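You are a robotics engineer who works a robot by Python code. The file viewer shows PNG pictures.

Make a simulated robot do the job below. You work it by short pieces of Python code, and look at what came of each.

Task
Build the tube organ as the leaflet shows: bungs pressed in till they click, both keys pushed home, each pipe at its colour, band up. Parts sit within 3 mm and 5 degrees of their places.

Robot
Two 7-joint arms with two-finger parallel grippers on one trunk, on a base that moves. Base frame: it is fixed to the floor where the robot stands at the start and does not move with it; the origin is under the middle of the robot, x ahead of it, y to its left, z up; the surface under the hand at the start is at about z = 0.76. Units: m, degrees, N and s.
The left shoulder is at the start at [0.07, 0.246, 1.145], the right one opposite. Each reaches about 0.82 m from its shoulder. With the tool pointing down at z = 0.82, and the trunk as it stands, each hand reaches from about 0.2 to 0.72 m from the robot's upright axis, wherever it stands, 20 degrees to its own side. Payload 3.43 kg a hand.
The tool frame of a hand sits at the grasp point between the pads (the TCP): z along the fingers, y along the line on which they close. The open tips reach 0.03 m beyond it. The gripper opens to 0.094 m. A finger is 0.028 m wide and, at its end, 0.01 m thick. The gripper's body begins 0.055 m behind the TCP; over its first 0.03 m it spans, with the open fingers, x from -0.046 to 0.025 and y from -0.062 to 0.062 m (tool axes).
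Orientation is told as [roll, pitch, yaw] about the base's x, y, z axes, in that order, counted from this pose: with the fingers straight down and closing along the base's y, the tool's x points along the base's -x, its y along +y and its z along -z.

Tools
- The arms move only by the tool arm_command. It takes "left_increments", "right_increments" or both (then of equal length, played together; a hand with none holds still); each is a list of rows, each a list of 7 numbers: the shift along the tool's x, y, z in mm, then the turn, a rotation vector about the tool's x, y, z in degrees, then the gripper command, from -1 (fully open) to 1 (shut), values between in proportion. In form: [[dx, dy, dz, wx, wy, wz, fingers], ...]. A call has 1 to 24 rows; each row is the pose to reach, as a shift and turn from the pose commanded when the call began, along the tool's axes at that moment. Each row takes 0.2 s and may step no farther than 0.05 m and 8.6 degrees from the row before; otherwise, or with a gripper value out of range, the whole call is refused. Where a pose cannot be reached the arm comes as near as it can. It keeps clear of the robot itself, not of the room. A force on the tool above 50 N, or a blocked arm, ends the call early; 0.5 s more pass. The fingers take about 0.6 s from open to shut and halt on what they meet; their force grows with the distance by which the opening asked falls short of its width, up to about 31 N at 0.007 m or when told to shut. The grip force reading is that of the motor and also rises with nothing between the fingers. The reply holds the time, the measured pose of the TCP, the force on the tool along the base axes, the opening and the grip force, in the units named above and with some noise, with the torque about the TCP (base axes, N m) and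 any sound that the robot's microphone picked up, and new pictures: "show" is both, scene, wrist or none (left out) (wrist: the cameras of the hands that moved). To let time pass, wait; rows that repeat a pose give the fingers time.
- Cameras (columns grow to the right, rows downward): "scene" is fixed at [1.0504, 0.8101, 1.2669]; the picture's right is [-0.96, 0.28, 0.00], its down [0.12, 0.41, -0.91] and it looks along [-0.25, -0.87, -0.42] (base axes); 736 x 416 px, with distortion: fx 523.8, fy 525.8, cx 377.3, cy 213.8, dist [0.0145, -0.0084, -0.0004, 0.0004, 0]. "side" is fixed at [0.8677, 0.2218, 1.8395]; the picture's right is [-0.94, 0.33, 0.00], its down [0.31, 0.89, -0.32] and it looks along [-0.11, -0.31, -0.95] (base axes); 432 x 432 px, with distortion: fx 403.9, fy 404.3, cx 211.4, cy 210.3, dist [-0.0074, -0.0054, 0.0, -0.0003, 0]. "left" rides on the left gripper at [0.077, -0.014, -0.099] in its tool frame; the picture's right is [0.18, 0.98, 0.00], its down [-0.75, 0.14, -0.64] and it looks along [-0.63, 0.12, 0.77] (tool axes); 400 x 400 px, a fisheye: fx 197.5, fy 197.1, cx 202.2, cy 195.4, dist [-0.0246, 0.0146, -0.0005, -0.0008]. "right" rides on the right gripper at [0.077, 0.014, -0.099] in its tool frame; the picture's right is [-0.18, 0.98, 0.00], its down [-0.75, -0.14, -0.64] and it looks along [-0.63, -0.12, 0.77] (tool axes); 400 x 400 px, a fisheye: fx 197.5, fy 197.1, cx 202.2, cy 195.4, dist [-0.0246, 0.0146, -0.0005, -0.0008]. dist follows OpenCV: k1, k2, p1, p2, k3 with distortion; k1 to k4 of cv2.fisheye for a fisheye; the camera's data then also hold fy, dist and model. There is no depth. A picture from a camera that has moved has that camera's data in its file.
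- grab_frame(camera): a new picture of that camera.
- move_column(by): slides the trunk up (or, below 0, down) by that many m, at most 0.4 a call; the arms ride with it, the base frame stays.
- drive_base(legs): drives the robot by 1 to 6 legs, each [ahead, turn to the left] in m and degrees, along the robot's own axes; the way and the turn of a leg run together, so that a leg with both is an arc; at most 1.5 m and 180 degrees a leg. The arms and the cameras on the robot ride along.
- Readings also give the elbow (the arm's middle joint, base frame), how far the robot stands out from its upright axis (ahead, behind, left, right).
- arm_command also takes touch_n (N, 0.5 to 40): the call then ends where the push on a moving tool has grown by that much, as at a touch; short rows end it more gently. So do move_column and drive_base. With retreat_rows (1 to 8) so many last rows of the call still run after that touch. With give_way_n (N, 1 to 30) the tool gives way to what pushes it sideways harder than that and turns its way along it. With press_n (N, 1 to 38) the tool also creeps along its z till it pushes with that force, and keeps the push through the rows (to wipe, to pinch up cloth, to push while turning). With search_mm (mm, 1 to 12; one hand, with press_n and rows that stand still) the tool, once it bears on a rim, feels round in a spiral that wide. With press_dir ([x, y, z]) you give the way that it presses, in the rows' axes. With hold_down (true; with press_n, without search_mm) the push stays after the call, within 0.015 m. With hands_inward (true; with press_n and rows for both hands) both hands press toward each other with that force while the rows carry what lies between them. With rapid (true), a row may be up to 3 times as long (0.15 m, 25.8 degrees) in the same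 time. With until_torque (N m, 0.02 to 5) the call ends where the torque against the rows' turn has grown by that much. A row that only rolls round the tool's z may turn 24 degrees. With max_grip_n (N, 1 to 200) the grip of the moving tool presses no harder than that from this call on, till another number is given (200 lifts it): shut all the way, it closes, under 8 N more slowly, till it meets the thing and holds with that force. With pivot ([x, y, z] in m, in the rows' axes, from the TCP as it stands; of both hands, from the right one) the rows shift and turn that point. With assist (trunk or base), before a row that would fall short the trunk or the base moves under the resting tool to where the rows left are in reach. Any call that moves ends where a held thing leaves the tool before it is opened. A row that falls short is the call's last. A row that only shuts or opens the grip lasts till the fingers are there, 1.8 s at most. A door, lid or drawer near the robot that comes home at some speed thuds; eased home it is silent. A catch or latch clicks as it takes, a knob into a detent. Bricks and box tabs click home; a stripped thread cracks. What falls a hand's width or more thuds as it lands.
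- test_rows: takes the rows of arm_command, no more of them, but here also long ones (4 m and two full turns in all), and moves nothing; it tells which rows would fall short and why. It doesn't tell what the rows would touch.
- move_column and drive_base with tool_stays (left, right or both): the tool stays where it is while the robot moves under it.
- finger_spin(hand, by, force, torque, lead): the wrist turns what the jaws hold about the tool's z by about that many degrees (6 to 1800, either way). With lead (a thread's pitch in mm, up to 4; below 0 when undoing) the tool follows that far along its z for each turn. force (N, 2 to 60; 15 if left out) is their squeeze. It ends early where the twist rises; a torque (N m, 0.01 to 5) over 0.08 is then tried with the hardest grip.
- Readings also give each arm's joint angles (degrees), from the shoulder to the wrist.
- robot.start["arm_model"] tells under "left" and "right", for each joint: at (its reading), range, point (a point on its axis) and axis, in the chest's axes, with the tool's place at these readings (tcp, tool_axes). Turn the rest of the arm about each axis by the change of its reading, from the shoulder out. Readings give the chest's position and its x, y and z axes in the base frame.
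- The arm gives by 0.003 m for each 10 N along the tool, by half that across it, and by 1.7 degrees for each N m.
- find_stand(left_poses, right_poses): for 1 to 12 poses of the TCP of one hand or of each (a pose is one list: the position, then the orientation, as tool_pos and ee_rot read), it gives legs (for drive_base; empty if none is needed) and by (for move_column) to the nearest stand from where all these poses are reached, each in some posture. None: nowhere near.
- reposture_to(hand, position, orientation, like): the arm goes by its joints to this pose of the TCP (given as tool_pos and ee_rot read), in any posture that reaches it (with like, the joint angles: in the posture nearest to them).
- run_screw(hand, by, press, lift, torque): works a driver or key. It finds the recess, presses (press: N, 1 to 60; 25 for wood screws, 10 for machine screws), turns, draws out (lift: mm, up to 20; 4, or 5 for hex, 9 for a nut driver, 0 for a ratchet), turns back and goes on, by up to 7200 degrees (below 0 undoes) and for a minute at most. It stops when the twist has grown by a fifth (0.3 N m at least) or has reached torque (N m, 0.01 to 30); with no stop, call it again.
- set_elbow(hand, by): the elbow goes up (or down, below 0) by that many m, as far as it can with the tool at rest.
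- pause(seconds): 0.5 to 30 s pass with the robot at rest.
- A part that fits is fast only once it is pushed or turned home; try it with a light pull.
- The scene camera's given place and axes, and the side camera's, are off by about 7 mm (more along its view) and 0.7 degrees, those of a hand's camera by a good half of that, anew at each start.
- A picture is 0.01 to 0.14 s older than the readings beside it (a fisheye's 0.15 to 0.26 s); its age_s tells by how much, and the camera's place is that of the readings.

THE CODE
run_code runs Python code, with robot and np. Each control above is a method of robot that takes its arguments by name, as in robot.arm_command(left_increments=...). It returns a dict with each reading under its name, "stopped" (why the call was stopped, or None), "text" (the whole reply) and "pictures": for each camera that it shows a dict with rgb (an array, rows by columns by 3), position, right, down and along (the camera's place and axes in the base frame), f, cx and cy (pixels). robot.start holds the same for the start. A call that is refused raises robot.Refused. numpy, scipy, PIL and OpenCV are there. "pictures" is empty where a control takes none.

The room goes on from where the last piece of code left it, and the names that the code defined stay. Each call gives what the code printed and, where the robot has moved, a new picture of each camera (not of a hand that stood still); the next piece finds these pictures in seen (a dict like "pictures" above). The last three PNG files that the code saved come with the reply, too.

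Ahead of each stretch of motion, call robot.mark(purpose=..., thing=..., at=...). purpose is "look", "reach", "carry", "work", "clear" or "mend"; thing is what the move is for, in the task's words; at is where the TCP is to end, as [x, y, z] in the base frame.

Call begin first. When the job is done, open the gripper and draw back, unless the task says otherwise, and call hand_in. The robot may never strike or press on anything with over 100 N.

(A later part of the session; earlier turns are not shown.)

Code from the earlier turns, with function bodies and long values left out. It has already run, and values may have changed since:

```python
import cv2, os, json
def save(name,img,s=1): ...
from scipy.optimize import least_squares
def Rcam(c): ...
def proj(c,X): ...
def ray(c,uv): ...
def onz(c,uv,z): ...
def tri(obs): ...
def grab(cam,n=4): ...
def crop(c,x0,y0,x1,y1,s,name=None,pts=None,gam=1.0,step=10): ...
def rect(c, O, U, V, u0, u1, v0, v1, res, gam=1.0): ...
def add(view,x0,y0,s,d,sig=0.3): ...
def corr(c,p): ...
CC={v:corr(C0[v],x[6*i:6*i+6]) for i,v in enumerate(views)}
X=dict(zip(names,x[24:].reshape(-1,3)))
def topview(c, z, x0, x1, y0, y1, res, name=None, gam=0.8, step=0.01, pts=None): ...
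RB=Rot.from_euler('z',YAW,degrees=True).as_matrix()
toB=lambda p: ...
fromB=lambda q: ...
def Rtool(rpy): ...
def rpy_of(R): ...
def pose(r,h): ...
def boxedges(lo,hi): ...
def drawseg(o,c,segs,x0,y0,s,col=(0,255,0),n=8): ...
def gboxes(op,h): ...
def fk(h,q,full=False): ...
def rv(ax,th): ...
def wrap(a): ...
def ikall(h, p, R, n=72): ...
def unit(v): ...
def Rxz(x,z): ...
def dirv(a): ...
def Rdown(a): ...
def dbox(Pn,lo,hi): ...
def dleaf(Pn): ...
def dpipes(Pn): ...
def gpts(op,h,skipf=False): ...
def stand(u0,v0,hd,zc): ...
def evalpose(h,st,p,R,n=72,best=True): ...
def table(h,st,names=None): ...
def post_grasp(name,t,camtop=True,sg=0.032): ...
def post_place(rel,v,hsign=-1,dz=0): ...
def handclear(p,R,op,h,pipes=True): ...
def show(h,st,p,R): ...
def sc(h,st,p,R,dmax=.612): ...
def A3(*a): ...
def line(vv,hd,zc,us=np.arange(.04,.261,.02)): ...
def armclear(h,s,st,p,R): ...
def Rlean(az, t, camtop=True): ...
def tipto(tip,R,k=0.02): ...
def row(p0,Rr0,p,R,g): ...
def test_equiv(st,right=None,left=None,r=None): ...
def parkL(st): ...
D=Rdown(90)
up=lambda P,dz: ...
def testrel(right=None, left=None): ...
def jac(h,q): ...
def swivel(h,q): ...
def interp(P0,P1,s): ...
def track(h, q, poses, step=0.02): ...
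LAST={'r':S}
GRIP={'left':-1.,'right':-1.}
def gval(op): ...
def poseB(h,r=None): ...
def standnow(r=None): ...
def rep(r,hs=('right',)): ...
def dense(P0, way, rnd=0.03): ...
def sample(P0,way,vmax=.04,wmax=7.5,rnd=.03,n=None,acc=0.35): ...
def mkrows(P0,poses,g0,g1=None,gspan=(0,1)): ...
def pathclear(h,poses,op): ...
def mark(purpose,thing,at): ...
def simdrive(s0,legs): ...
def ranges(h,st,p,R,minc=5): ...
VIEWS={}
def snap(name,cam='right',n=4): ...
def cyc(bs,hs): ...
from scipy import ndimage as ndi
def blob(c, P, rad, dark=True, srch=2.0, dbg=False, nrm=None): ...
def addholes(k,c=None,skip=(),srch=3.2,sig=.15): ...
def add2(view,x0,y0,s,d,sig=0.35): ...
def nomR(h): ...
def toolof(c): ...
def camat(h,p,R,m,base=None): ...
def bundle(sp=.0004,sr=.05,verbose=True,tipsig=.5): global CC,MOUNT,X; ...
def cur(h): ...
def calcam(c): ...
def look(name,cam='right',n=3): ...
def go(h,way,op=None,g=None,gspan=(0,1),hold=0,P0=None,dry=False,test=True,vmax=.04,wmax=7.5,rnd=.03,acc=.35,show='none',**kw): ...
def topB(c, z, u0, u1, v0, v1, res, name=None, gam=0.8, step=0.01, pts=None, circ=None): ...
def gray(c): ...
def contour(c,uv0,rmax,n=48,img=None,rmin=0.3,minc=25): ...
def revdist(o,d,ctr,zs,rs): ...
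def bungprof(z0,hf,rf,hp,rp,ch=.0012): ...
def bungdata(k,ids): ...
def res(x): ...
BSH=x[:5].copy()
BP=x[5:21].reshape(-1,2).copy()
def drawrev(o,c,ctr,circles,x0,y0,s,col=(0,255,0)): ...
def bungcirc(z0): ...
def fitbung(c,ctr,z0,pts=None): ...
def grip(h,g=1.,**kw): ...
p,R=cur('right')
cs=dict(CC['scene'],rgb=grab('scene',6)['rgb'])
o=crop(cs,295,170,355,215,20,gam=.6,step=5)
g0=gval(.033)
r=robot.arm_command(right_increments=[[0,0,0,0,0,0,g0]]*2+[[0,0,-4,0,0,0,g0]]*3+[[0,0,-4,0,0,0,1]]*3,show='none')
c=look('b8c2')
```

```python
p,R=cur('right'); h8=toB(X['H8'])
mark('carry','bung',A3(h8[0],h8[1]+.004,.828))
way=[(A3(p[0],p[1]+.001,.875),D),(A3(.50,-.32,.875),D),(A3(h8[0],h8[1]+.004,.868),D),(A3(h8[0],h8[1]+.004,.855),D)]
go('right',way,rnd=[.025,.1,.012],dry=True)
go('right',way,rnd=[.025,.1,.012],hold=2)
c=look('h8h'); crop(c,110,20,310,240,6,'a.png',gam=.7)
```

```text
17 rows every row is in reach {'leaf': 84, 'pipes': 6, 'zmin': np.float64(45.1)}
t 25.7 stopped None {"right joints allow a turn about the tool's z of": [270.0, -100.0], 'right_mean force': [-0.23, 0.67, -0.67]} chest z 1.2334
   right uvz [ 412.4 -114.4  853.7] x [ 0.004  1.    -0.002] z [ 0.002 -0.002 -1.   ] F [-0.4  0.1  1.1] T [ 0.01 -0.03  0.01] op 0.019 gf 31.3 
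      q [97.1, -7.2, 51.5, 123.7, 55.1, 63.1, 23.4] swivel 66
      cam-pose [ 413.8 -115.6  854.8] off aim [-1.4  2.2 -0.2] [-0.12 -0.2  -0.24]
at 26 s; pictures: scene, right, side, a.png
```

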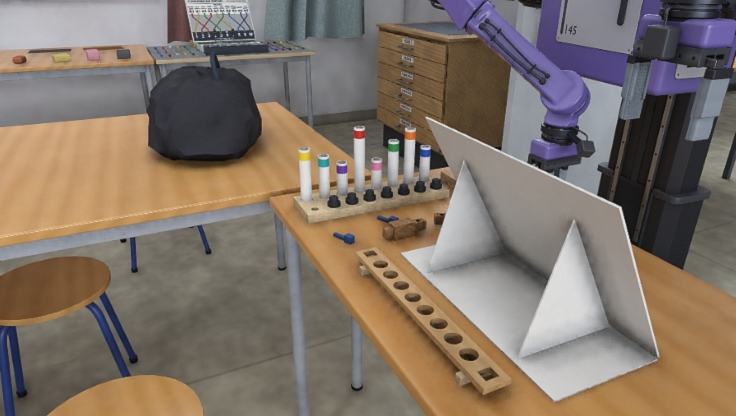

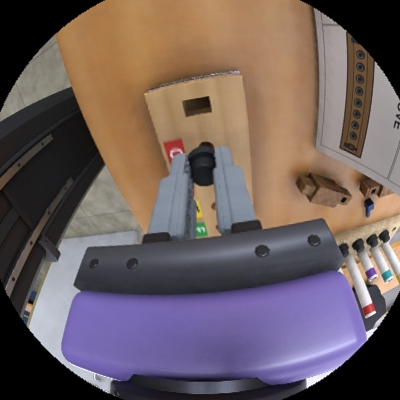

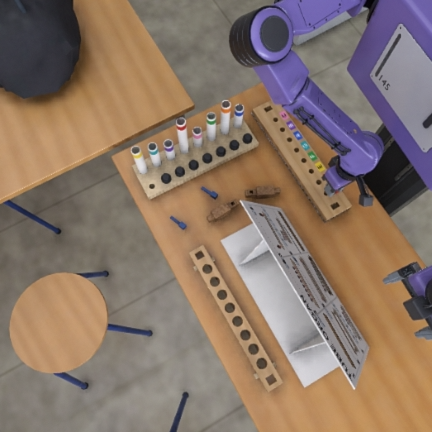

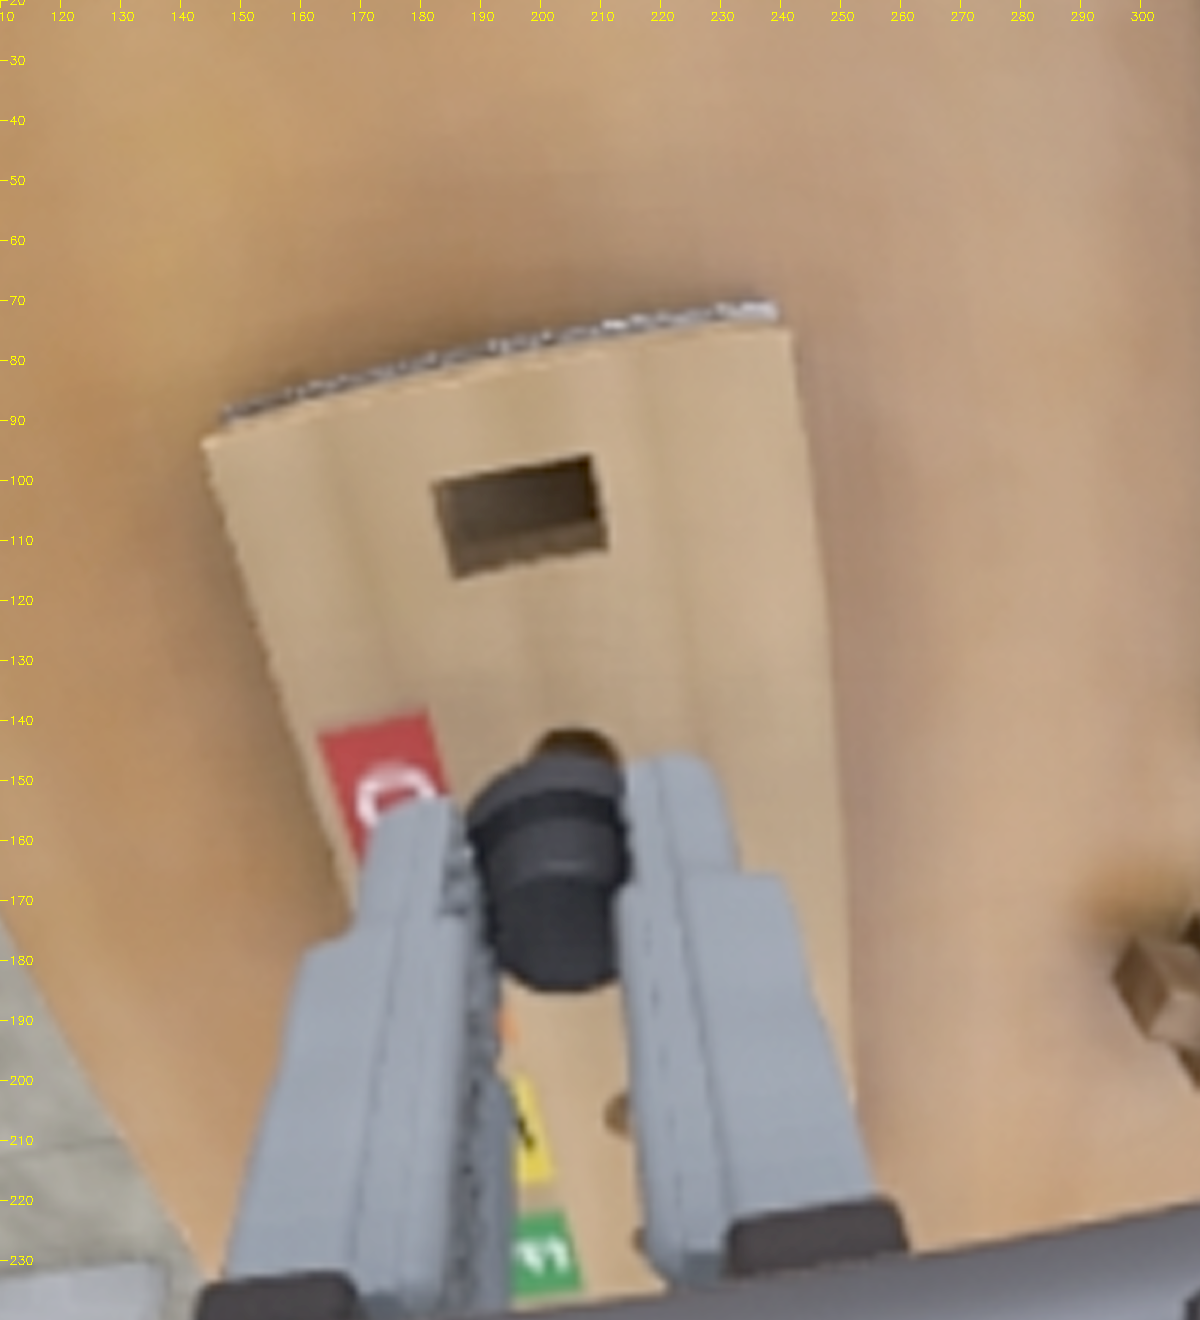

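```python
c=CC['h8h']
a=topB(c,.783,.36,.47,-.26,-.04,.0002,gam=.9)
b=topB(CC['s_right'],.783,.36,.47,-.26,-.04,.0002,gam=.9)
save('a.png',np.hstack([a,b]))
Ol=X['lt1'];Ul=unit(X['lt0']-X['lt1']);Vl=unit(X['lf0']-X['lt0']+X['lf1']-X['lt1'])
save('b.png',rect(c,Ol,Ul,Vl,.2,.44,.14,.31,0.00018,0.8))
```

```text
at 26 s; pictures: a.png, b.png
```

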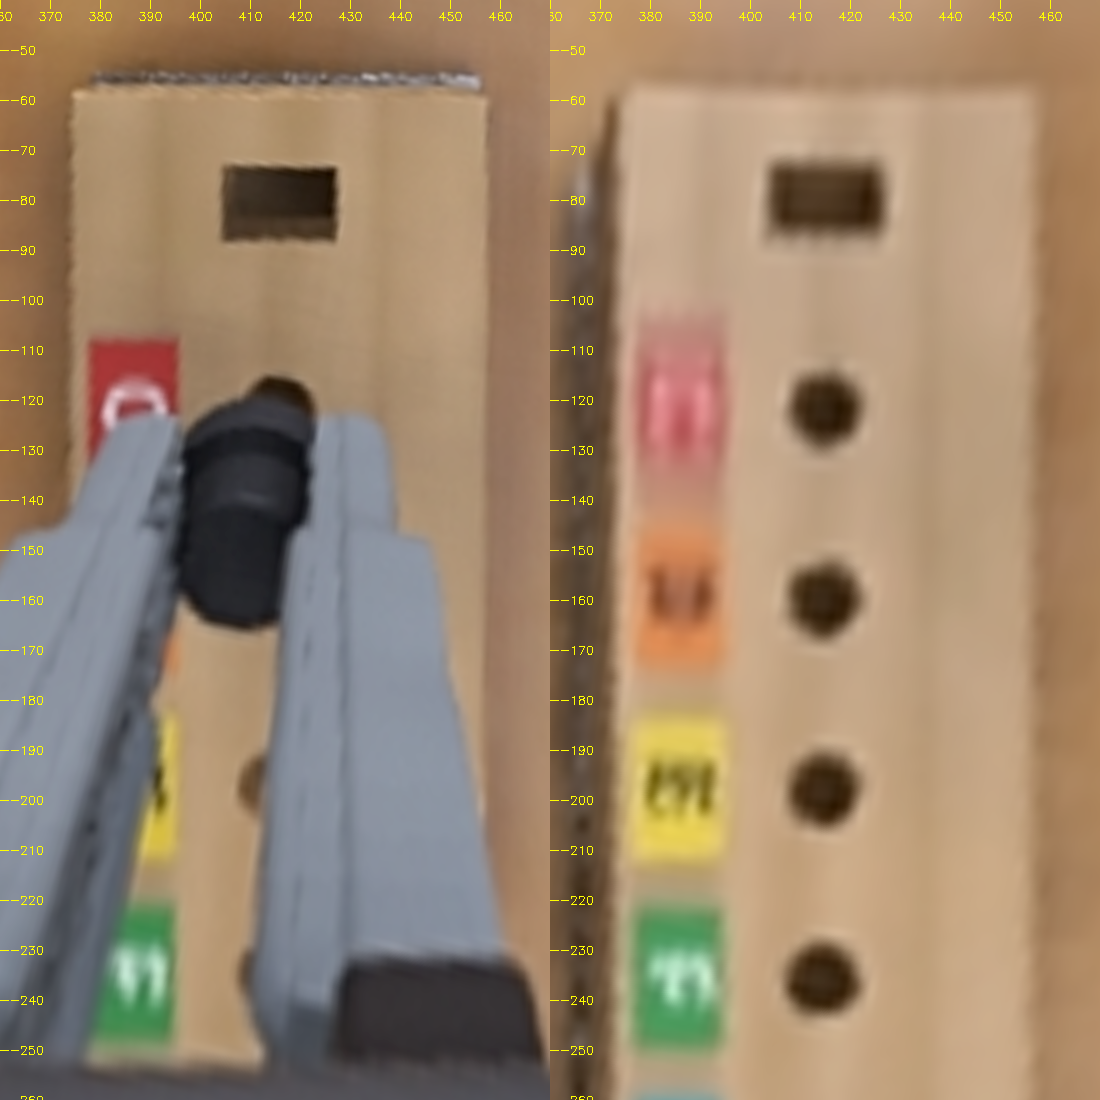

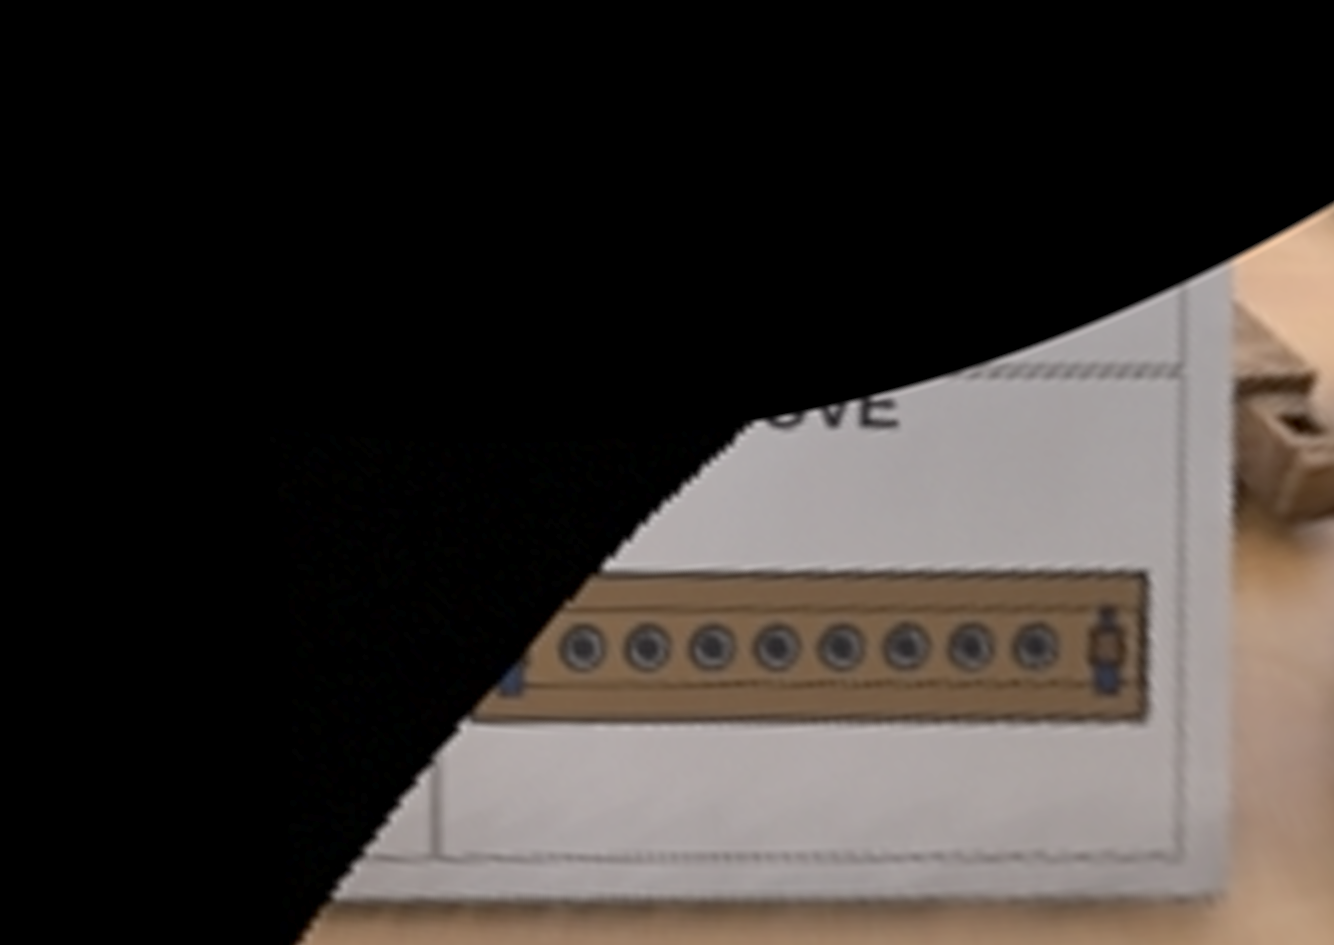

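```python
def hullmask(c,ptsB,m=None,dil=0):
    m=np.zeros(c['rgb'].shape[:2],np.uint8) if m is None else m
    uv=proj(c,fromB(ptsB)); hull=cv2.convexHull(np.round(uv*16).astype(np.int32)); cv2.fillConvexPoly(m,hull,1,cv2.LINE_8,4); return m
def handmask(c,op,extra=(),dil=2):
    h=c['cam']; p,R=toolof(VIEWS_of(c)); p=toB(p);R=RB.T@R; m=None; w=op/2
    bx=[((-.014,w-.0005,.005),(.014,w+.0105,.0315)),((-.014,-w-.0105,.005),(.014,-w+.0005,.0315)),((-.014,w-.0025,-.043),(.014,w+.016,.008)),((-.014,-w-.016,-.043),(.014,-w+.0025,.008)),((-.016,w,-.056),(.016,w+.017,-.042)),((-.016,-w-.017,-.056),(.016,-w,-.042))]
    for lo,hi in bx: m=hullmask(c,np.vstack([np.linspace(a,b,4) for a,b in boxedges(lo,hi)])@R.T+p,m)
    for E in extra: m=hullmask(c,E@R.T+p,m)
    yy,xx=np.mgrid[:400,:400]; m[yy>(247-(xx-90)*.125 if h=='right' else 219+(xx-70)*.125)-2]=1; m[np.hypot(xx-202,yy-195)>212]=1
    return cv2.dilate(m,np.ones((2*dil+1,2*dil+1),np.uint8))
def VIEWS_of(c): return c['raw']
def calcam(c):
    h=c['cam']; p,R=toolof(c); d=camat(h,p,R,MOUNT[h],c); d['raw']=c; return d
def toolB(c): p,R=toolof(c['raw']); return toB(p),RB.T@R
def rectedges(a0,a1,b0,b1,step=.002,m=.0015):
    E=[]
    for a in np.arange(a0+m,a1-m+1e-9,step): E+=[(a,b0,0,-1),(a,b1,0,1)]
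    for b in np.arange(b0+m,b1-m+1e-9,step): E+=[(a0,b,-1,0),(a1,b,1,0)]
    return E
def circedges(a,b,r_,n=24): return [(a+r_*np.cos(t),b+r_*np.sin(t),np.cos(t),np.sin(t)) for t in np.arange(n)*2*np.pi/n]
HB_=[(i-3.5)*.038 for i in range(8)]
def basemodel(holes=range(8),morts=(-1,1),labels=True,outer=True):
    E=[]
    for i in holes: E+=circedges(0,HB_[i],.0071)
    for s in morts: E+=rectedges(-.0114,.0114,s*.175-.0073,s*.175+.0073,.0015)
    if labels:
        for b in HB_: E+=rectedges(-.0377,-.0198,b-.0143,b+.0143,.003)
    if outer: E+=rectedges(-.0415,.0415,-.1968,.1968,.005)
    return np.array(E)
def edgefit(c,E,x0,mask=None,srch=(.004,.002,.0012),free=(1,1,1,1),prior=(.01,.01,.01,3),minc=12,dbg=None,maxd=.32):
    # level flat model E(a,b,na,nb); x=(u,v,z,yaw deg)
    x=np.array(x0,float); img=c['rgb'].astype(float); o=toB(c['position'])
    def W(x,A): cs,sn=np.cos(np.radians(x[3])),np.sin(np.radians(x[3])); return np.stack([x[0]+cs*A[...,0]-sn*A[...,1],x[1]+sn*A[...,0]+cs*A[...,1],np.full(A.shape[:-1],x[2])],-1)
    for s in srch:
        ts=np.linspace(-s-.001,s+.001,61); A=E[:,None,:2]+ts[None,:,None]*E[:,None,2:]; PW=W(x,A); uv=proj(c,fromB(PW))
        ok=(uv.min((1,2))>2)&(uv[...,0].max(1)<img.shape[1]-3)&(uv[...,1].max(1)<img.shape[0]-3)&(np.linalg.norm(PW[:,30]-o,axis=1)<maxd)
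        if mask is not None: ok&=~(ndi.map_coordinates(mask,[uv[:,20:41,1],uv[:,20:41,0]],order=0,mode='nearest').max(1)>0)
        uv=uv[ok]; V=np.stack([ndi.map_coordinates(img[...,k],[uv[...,1],uv[...,0]],order=3,mode='nearest') for k in range(3)],-1)
        pxs=np.linalg.norm(uv[:,-1]-uv[:,0],axis=1)/60
        G=np.linalg.norm(np.gradient(V,axis=1),axis=2)/pxs[:,None]; G[:,abs(ts)>s]=0; k=G.argmax(1); ii=np.arange(len(k)); kk=np.clip(k,1,59)
        den=G[ii,kk-1]-2*G[ii,kk]+G[ii,kk+1]; fr=np.clip(.5*(G[ii,kk-1]-G[ii,kk+1])/np.where(abs(den)>1e-9,den,1),-.5,.5)
        good=(G[ii,k]>minc)&(abs(ts[k])<s*.93); hit=(uv[ii,kk]+fr[:,None]*(uv[ii,kk+1]-uv[ii,kk-1])/2)[good]; Eg=E[ok][good]
        d=toB(ray(c,hit)); wgt=(pxs[good]/(ts[1]-ts[0]))
        def res(y):
            xx=x.copy(); xx[np.array(free,bool)]=y; P=o+d*((xx[2]-o[2])/d[:,2])[:,None]; cs,sn=np.cos(np.radians(xx[3])),np.sin(np.radians(xx[3]))
            q=P[:,:2]-xx[:2]; a=cs*q[:,0]+sn*q[:,1]; b=-sn*q[:,0]+cs*q[:,1]
            return np.r_[((a-Eg[:,0])*Eg[:,2]+(b-Eg[:,1])*Eg[:,3])*wgt/.25,(xx-x0)/np.array(prior)]
        sol=least_squares(res,x[np.array(free,bool)],loss='cauchy',x_scale=np.array([.001,.001,.001,.2])[np.array(free,bool)]); x[np.array(free,bool)]=sol.x
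    if dbg:
        im=crop(c,*dbg[1:],gam=.8)
        for p_,e in zip(hit,sol.fun): cv2.circle(im,tuple(np.round((p_-dbg[1:3])*dbg[5]).astype(int)),2,(0,255,0) if abs(e)<2 else (255,0,255),-1)
        save(dbg[0],im)
    return x,(len(hit),round(float(np.median(abs(sol.fun[:-4])))*.25,2)),W
def cylpts(x,y,z0,z1,r_): an=np.linspace(0,2*np.pi,24); return np.vstack([np.c_[x+r_*np.cos(an),y+r_*np.sin(an),np.full(24,z)] for z in (z0,z1)])
def heldbung(c,op,zb,x0=-.004):
    # bung in the tool's axes: flange underside at zb; gives x,y
    ct=camat(c['cam'],np.zeros(3),np.eye(3),MOUNT[c['cam']],c); uv=proj(ct,[x0,0,zb-.011]); pts=contour(ct,uv,26,n=120,minc=18)
    m=handmask(c,op,dil=1); pts=pts[ndi.map_coordinates(m,[pts[:,1],pts[:,0]],order=0)==0]
    zs,rs=bungprof(0,*BSH[1:]); zs=zb-zs; d=ray(ct,pts); o=ct['position']
    sol=least_squares(lambda x:revdist(o,d,x[:2],zs+x[2],rs)/.0002,[x0,0,0],loss='cauchy',x_scale=.001)
    s2=least_squares(lambda x:revdist(o,d,x[:2],zs,rs)/.0002,[x0,0],loss='cauchy',x_scale=.001)
    return s2.x,sol.x,len(pts),np.median(abs(s2.fun))
BASE=np.array([*toB((X['H4']+X['H5'])/2),-.39])
for k in ('b8c2','h8h'):
    CC[k]=calcam(VIEWS[k]); print(k,[np.round(np.array(a)*1000,2) for a in heldbung(CC[k],.019,.0436)])
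c=CC['h8h']; bex=[cylpts(-.004,0,.0346,.0436,.0145),cylpts(-.004,0,.0226,.04,.01)]
xb,q,Wf=edgefit(c,basemodel(),BASE,handmask(c,.019,bex),dbg=('a.png',110,50,310,250,6))
print(xb,q,Wf(xb,np.array([0,HB_[7]]))*1000,toolB(c)[0]*1000)
```

```text
b8c2 [array([-4.48, -0.42]), array([-4.3 , -0.34, -0.31]), np.int64(35000), np.float64(378.41)]
h8h [array([-4.58, -0.19]), array([-4.51, -0.15, -0.1 ]), np.int64(37000), np.float64(671.16)]
[ 0.415 -0.256  0.783 -0.425] (113, 0.19) [ 415.488 -122.657  782.844] [ 413.806 -115.595  854.817]
at 26 s; pictures: a.png
```

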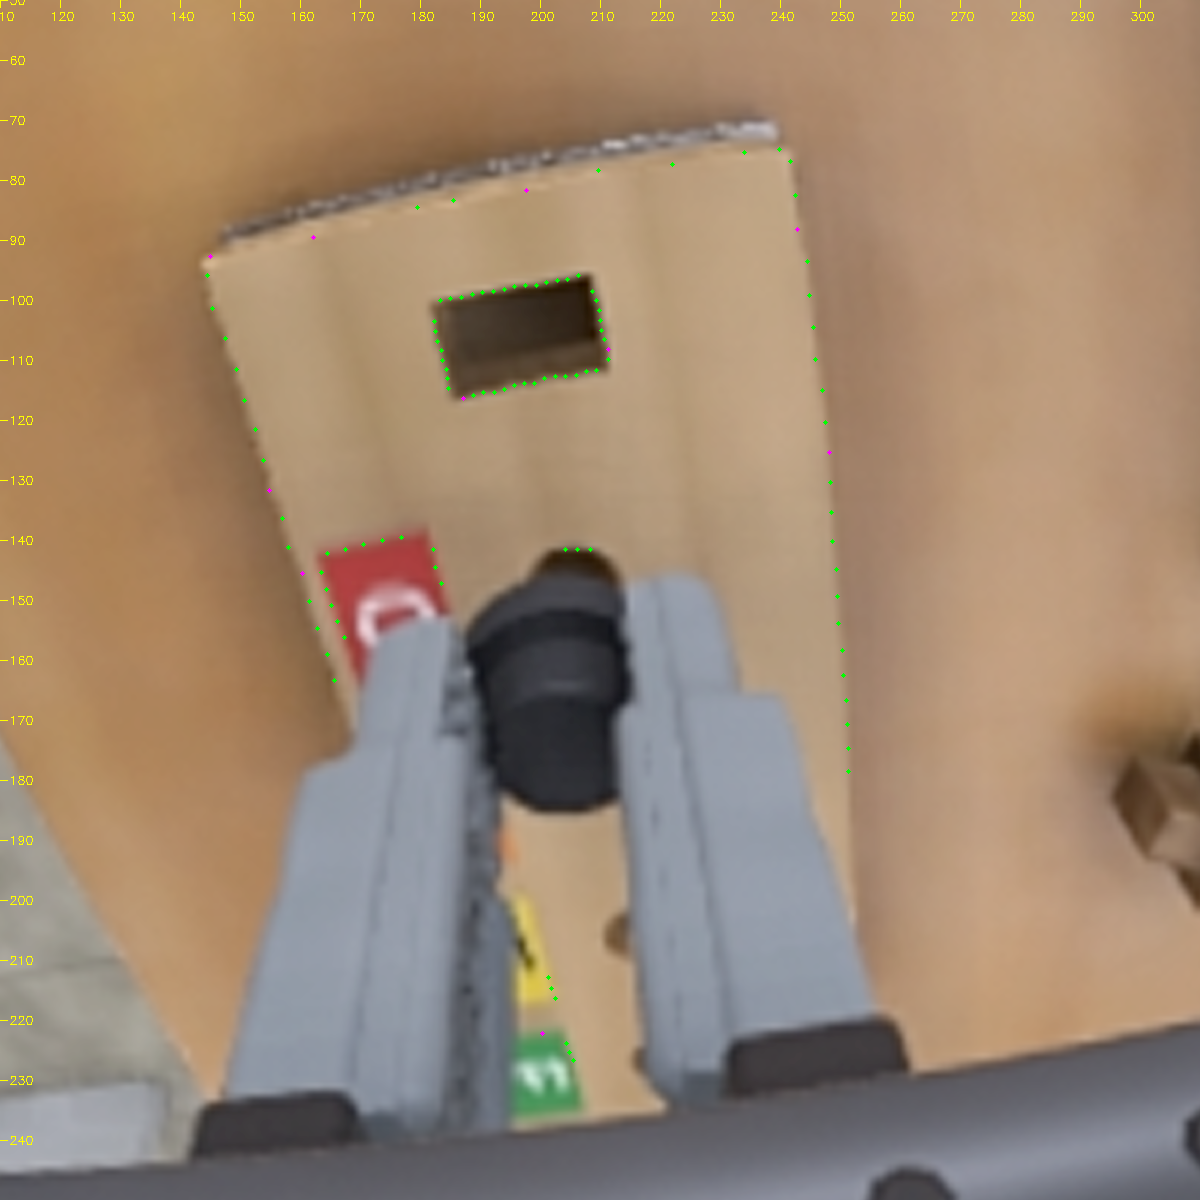

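```python
def bungerr(name,i,zb,holes=None,dbg=True,xg=-.005):
    c=look(name); op=LAST['r']['right_opening']; p,R=toolB(c)
    xy,x3,n,q=heldbung(c,op,zb,xg)
    bex=[cylpts(xy[0],0,zb-.009,zb,.0145),cylpts(xy[0],0,zb-.021,zb,.01)]; m=handmask(c,op,bex)
    for j in DONE:
        hj=Wb(BASE,np.array([0,HB_[j]])); m=np.maximum(m,cv2.dilate(hullmask(c,np.vstack([cylpts(hj[0],hj[1],hj[2],hj[2]+.009,.015),cylpts(hj[0],hj[1],hj[2],hj[2]+.022,.011)])),np.ones((3,3),np.uint8)))
    xb,qq,_=edgefit(c,basemodel(holes=[j for j in range(8) if j not in DONE]),BASE,m,prior=(.005,.005,.0007,.3),dbg=('a.png',110,50,310,250,5) if dbg else None)
    hole=Wb(xb,np.array([0,HB_[i]])); tip=p+R@A3(xy[0],xy[1],zb+.012); e=hole-tip
    print('in hand',(xy*1000).round(2),'(free z',(x3*1000).round(2),') n',n,'| hole',(hole*1000).round(1),'yaw',xb[3].round(2),qq,'| tcp',(p*1000).round(1),'| err',(e[:2]*1000).round(2))
    return p,R,e,hole
def Wb(x,A): cs,sn=np.cos(np.radians(x[3])),np.sin(np.radians(x[3])); return np.stack([x[0]+cs*A[...,0]-sn*A[...,1],x[1]+sn*A[...,0]+cs*A[...,1],np.full(A.shape[:-1],x[2])],-1)
DONE=[]
p,R,e,hole=bungerr('h8h',7,.0436)
go('right',[(A3(p[0]+e[0]+.0002,p[1]+e[1],.846),D)],vmax=.01,hold=2)
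p,R,e,hole=bungerr('h8i',7,.0436)
```

```text
in hand [-4.6  -0.24] (free z [-4.72 -0.31  0.19] ) n 37 | hole [ 415.5 -122.6  783. ] yaw -0.43 (111, 0.19) | tcp [ 413.8 -115.6  854.8] | err [ 1.77 -2.32]
t 26.7 stopped None {"right joints allow a turn about the tool's z of": [270.0, -100.0], 'right_mean force': [0.59, 0.12, -0.4]} chest z 1.2334
   right uvz [ 415.8 -118.9  846.1] x [ 0.004  1.    -0.002] z [ 0.003 -0.002 -1.   ] F [ 0.9 -1.2 -0.2] T [0.01 0.01 0.04] op 0.019 gf 31.3 
      q [96.2, -7.0, 50.0, 122.8, 54.1, 62.1, 23.4] swivel 65
      cam-pose [ 416.8 -117.9  846. ] off aim [ 1. -0. -0.] [-0.03 -0.26 -0.14]
in hand [-4.61 -0.35] (free z [-1.98  1.1  -4.44] ) n 35 | hole [ 415.5 -123.5  783.8] yaw -0.41 (111, 0.21) | tcp [ 416.8 -117.9  846. ] | err [-1.16 -0.88]
at 27 s; pictures: scene, right, side, a.png
```

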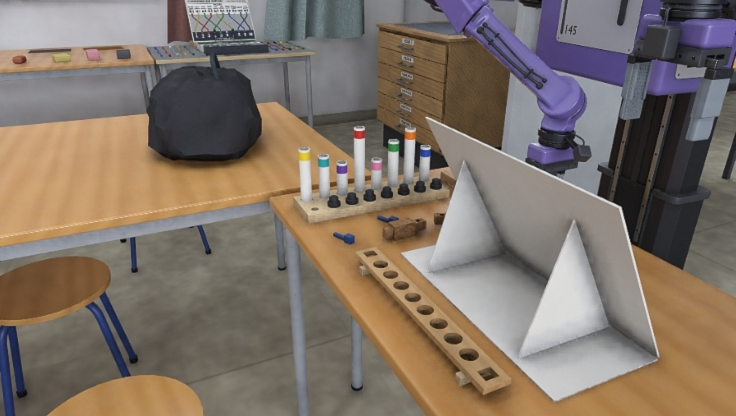

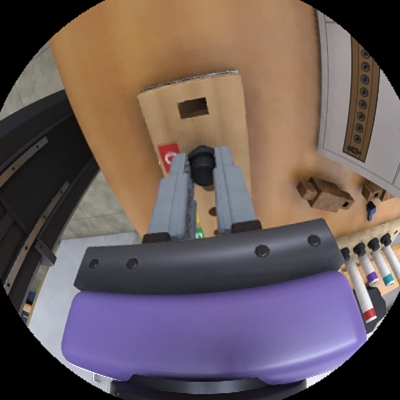

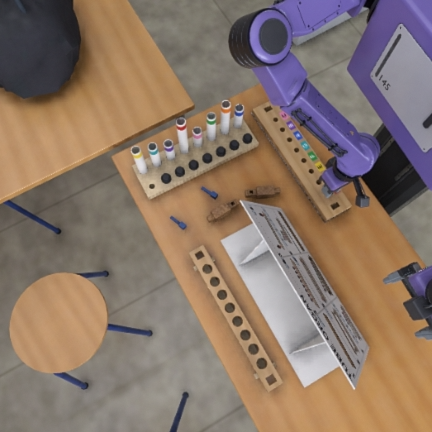

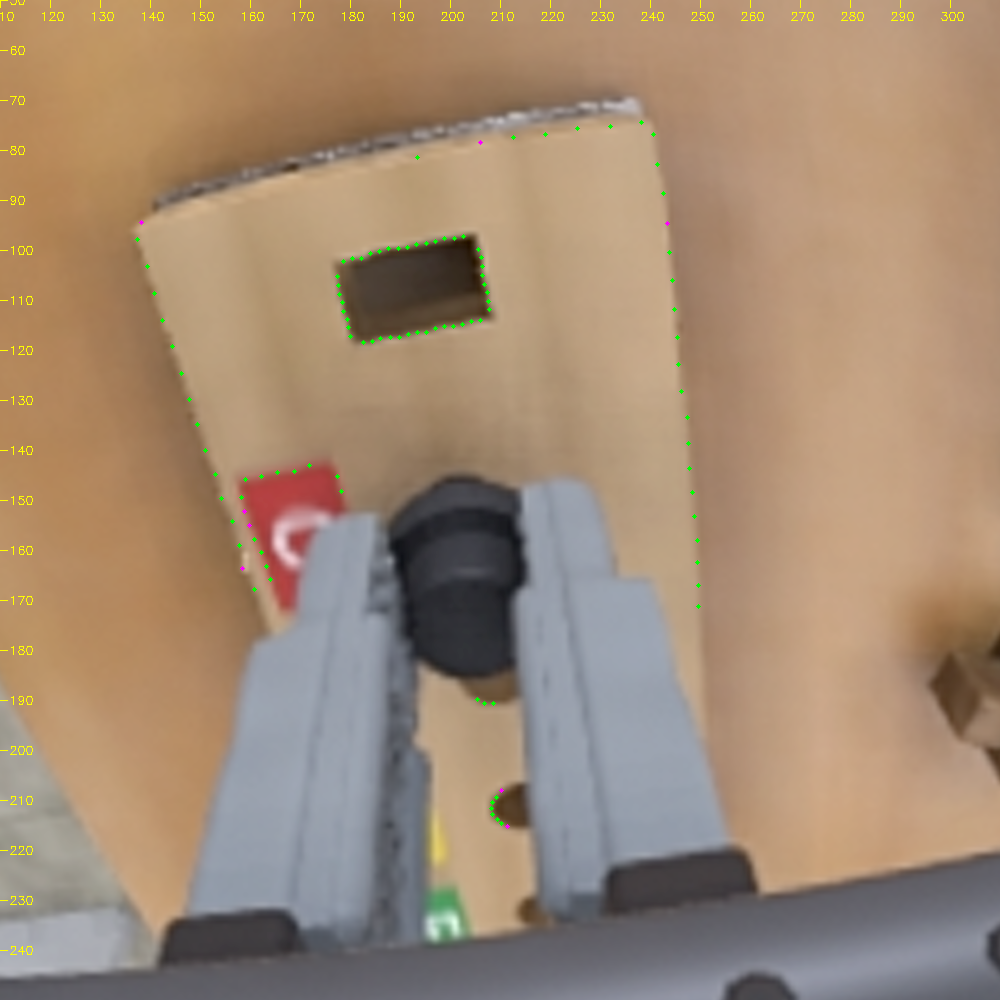

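```python
mark('work','bung',A3(.4156,-.1188,.827))
r=go('right',[(A3(p[0]+e[0]*.8,p[1]+e[1]*.8,.843),D),(A3(p[0]+e[0]*.8,p[1]+e[1]*.8,.825),D)],vmax=.003,rnd=.001,acc=.6,touch_n=4)
print(r['text'][:600])
p,R,e,hole=bungerr('h8j',7,.0436)
```

```text
t 28.3 stopped stopped in row 5 (right hand): the force on the tool changed by as much as was asked; the commanded pose now lies on the row's line, as far along as the tool got {"right joints allow a turn about the tool's z of": [270.0, -100.0], 'stopped in row 5 (right hand)': "the force on the tool changed by as much as was asked; the commanded pose now lies on the row's line, as far along as the tool got"} chest z 1.2344
   right uvz [ 415.7 -118.3  838.9] x [-0.008  1.     0.003] z [-0.009  0.003 -1.   ] F [-1.5  0.8 -0.4] T [ 0.04  0.11 -0.02] op 0.019 gf 31.0 
      q [95.1, -6.8, 49.1, 122.0, 53.7, 61.0, 22.8] swivel 66
      cam-pose [ 416.  -119.1  838.6] off aim [ 0.2 -0.4 13.6] [0.19 0.44 0.37]
time_s: 28.3
left_tool_pos: [0.505, 0.2714, 1.1051]
left_ee_rot: [-0.1, 0.1, 5.5]
left_force: [0.1, -0.3, 0.1]
left_wrist_torque: [0.02, 0.02, 0.02]
left_opening: 0.0937
left_gripper_force: 0.0
left_joint angles: [153.3, 105.9, 44.4, 143.8, -27.1, -144.8, 103.1]
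left_elbow: [0.25, 0.4481, 1.1732]
right_tool_pos: [0.4295, -0.0486, 0.8389]
right_ee_rot: [-0.5, 0.2, -80.1]
right_force: [-1.6, 0.5, -0.4]
right_wrist_torque: [0.02, 0.11, -0.02]
right_opening: 0.019
right_gripper_force: 31.0
right_joint angles: [95.1, -6.8, 49.1, 122.0, 53.7, 61.0, 22.8]
right_elbow: [0.6104, -0.2422, 1.2412]
right 
in hand [-4.64 -0.35] (free z [-4.81 -0.44  0.32] ) n 32 | hole [ 415.2 -123.1  786.2] yaw -0.51 (109, 0.2) | tcp [ 416.  -119.1  838.6] | err [-0.03  0.43]
at 28 s; pictures: scene, right, side, a.png
```

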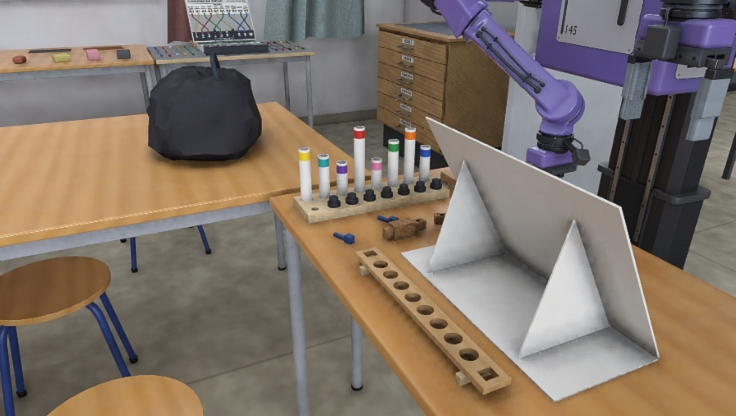

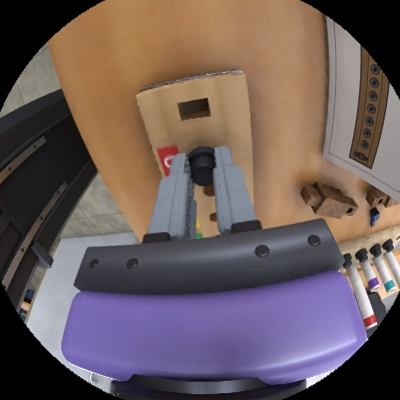

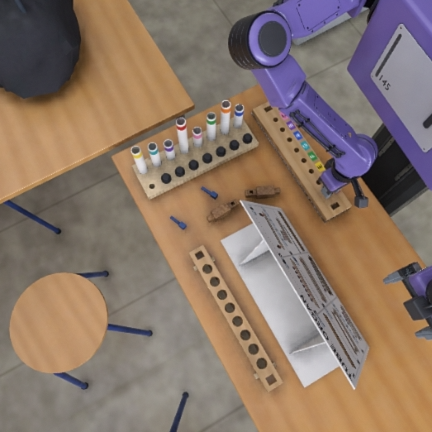

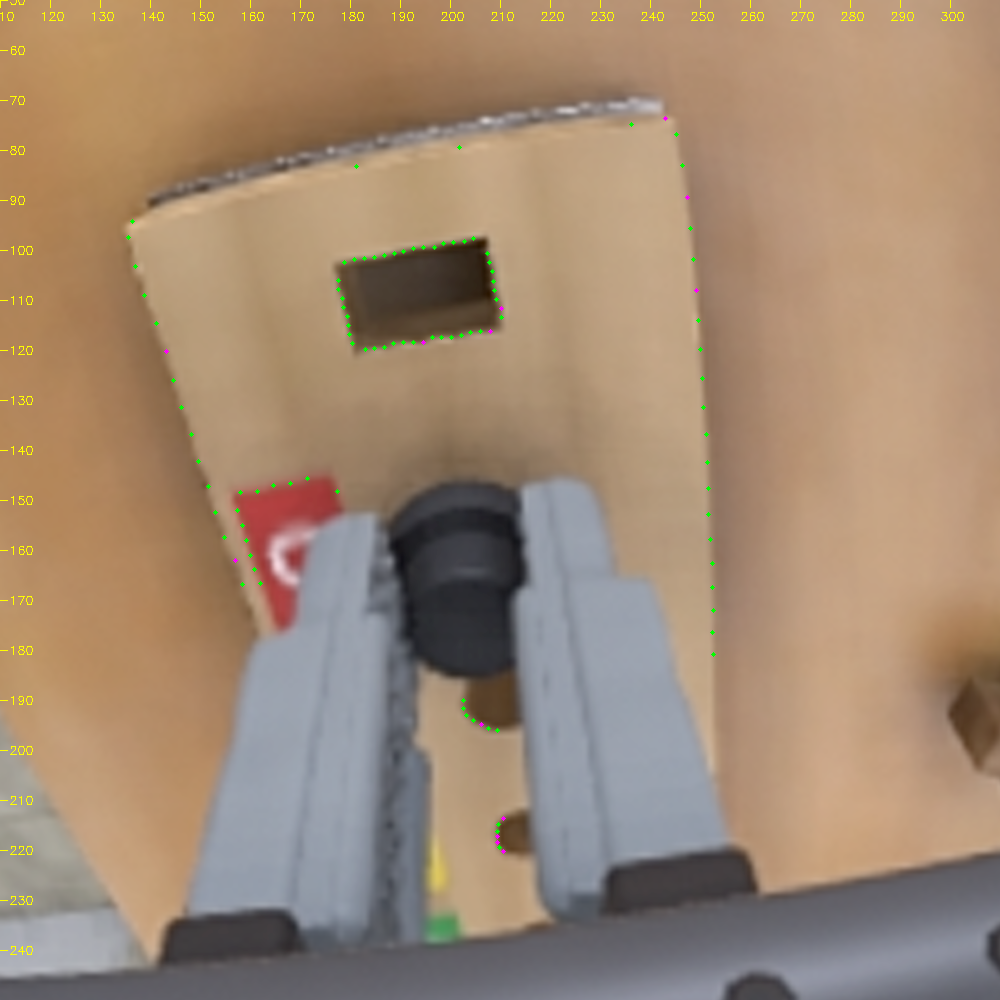

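```python
r=robot.arm_command(right_increments=[[0,0,0,0,0,0,1]]*2,press_n=22,search_mm=3,show='none'); rep(r); print(cur('right')[0]*1000)
print([l for l in r['text'].split('\n') if not l.startswith(('left','right_','chest'))])
c=look('h8k'); crop(c,110,50,310,250,5,'a.png',gam=.7)
```

```text
t 33.1 stopped stopped in row 2 (right hand): it sank and bears again, or is held from two sides; the commanded pose is now the measured one {"right joints allow a turn about the tool's z of": [270.0, -80.0], 'the right tool went since the first touch': [-0.0007, 0.0002, -0.0065], 'heard': 'snap', 'stopped in row 2 (right hand)': 'it sank and bears again, or is held from two sides; the commanded pose is now the measured one', 'right_mean force': [-1.68, 0.07, 8.03]} chest z 1.234
   right uvz [ 415.2 -118.2  826.8] x [-0.005  1.    -0.012] z [ 0.005 -0.012 -1.   ] F [-3.2  0.4 -0.2] T [ 0.06  0.13 -0.03] op 0.019 gf 31.3 
      q [93.8, -8.5, 47.8, 120.5, 52.1, 61.6, 24.2] swivel 66
[ 415.668 -117.75   827.324]
['time_s: 33.1', "right joints allow a turn about the tool's z of: [270.0, -80.0]", 'the right tool went since the first touch: [-0.0007, 0.0002, -0.0065]', 'trunk travel left (down, up): [-0.814, 0.026]', 'robot x, y, heading: [0.2362, -0.0856, 5.4]', 'stands out: [0.425, 0.272, 0.605, 0.309]', 'heard: snap', 'stopped in row 2 (right hand): it sank and bears again, or is held from two sides; the commanded pose is now the measured one']
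at 33 s; pictures: scene, right, side, a.png
```

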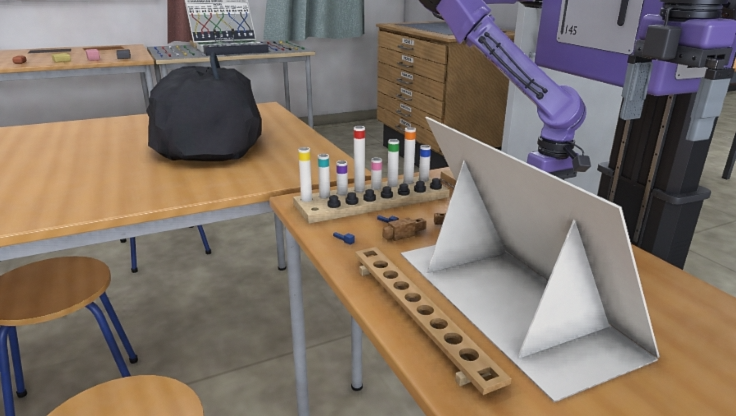

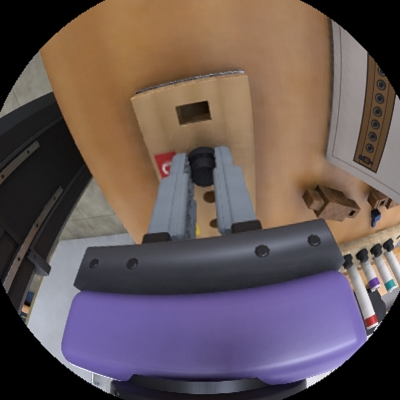

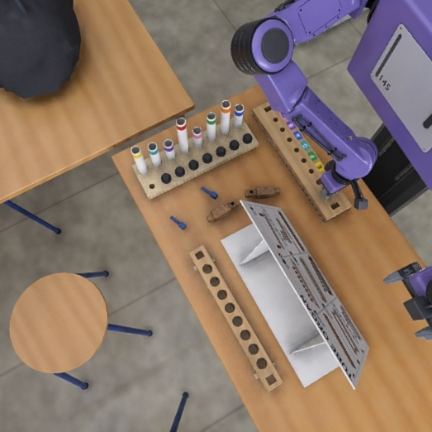

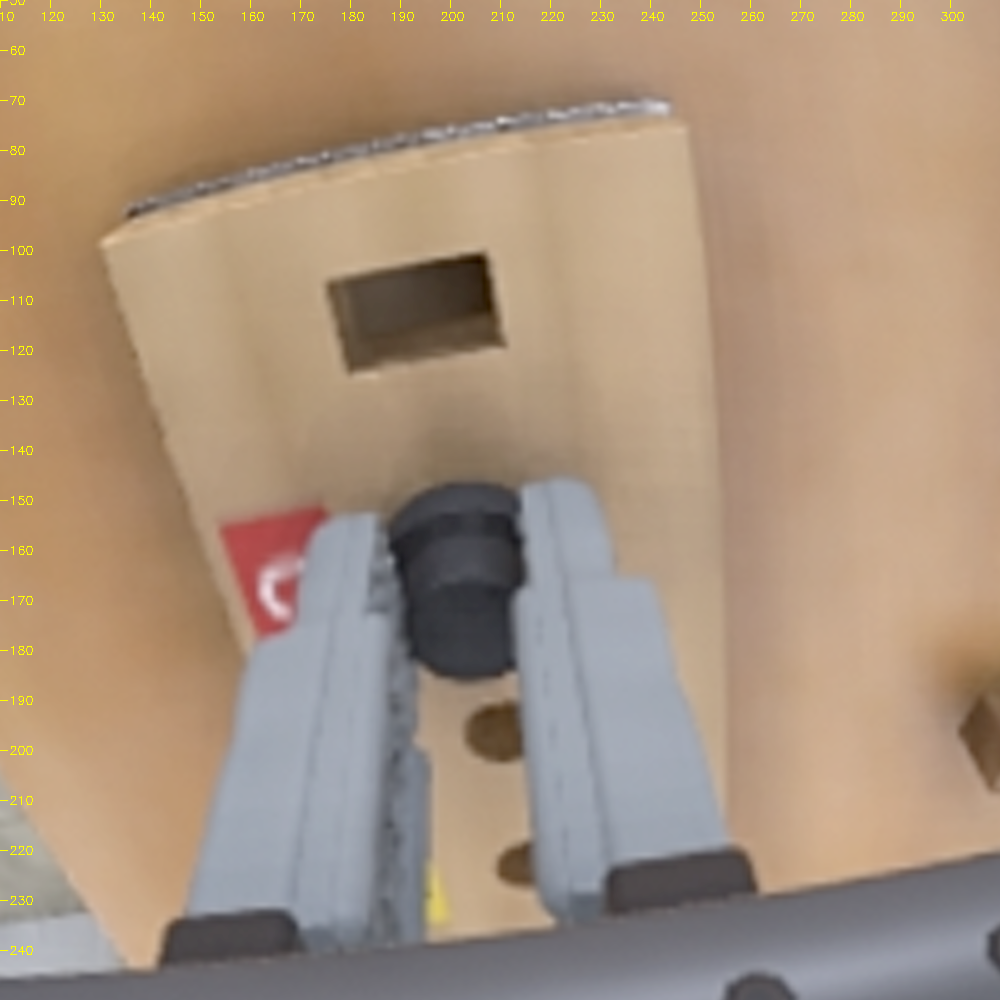

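```python
def pull(h='right',n=2.5,mm=4,d=None):
    p,R=cur(h); dv=R.T@(A3(0,0,1) if d is None else d)
    r=robot.arm_command(**{h+'_increments':[list(dv*mm*k/4)+[0,0,0,GRIP[h]] for k in (1,2,3,4)]},touch_n=n,show='none'); rep(r,(h,)); print('pulled',((cur(h)[0]-p)*1000).round(1)); return r
r=pull()
```

```text
t 34.2 stopped stopped in row 3 (right hand): the force on the tool changed by as much as was asked; the commanded pose now lies on the row's line, as far along as the tool got {"right joints allow a turn about the tool's z of": [270.0, -80.0], 'stopped in row 3 (right hand)': "the force on the tool changed by as much as was asked; the commanded pose now lies on the row's line, as far along as the tool got"} chest z 1.2345
   right uvz [ 415.2 -118.2  826.9] x [-0.005  1.    -0.012] z [ 0.007 -0.012 -1.   ] F [-1.3 -0.6 -0.3] T [0.02 0.06 0.  ] op 0.019 gf 31.0 
      q [93.7, -8.6, 47.8, 120.4, 51.9, 61.7, 24.3] swivel 66
pulled [-0. -0.  0.]
at 34 s; pictures: scene, side
```

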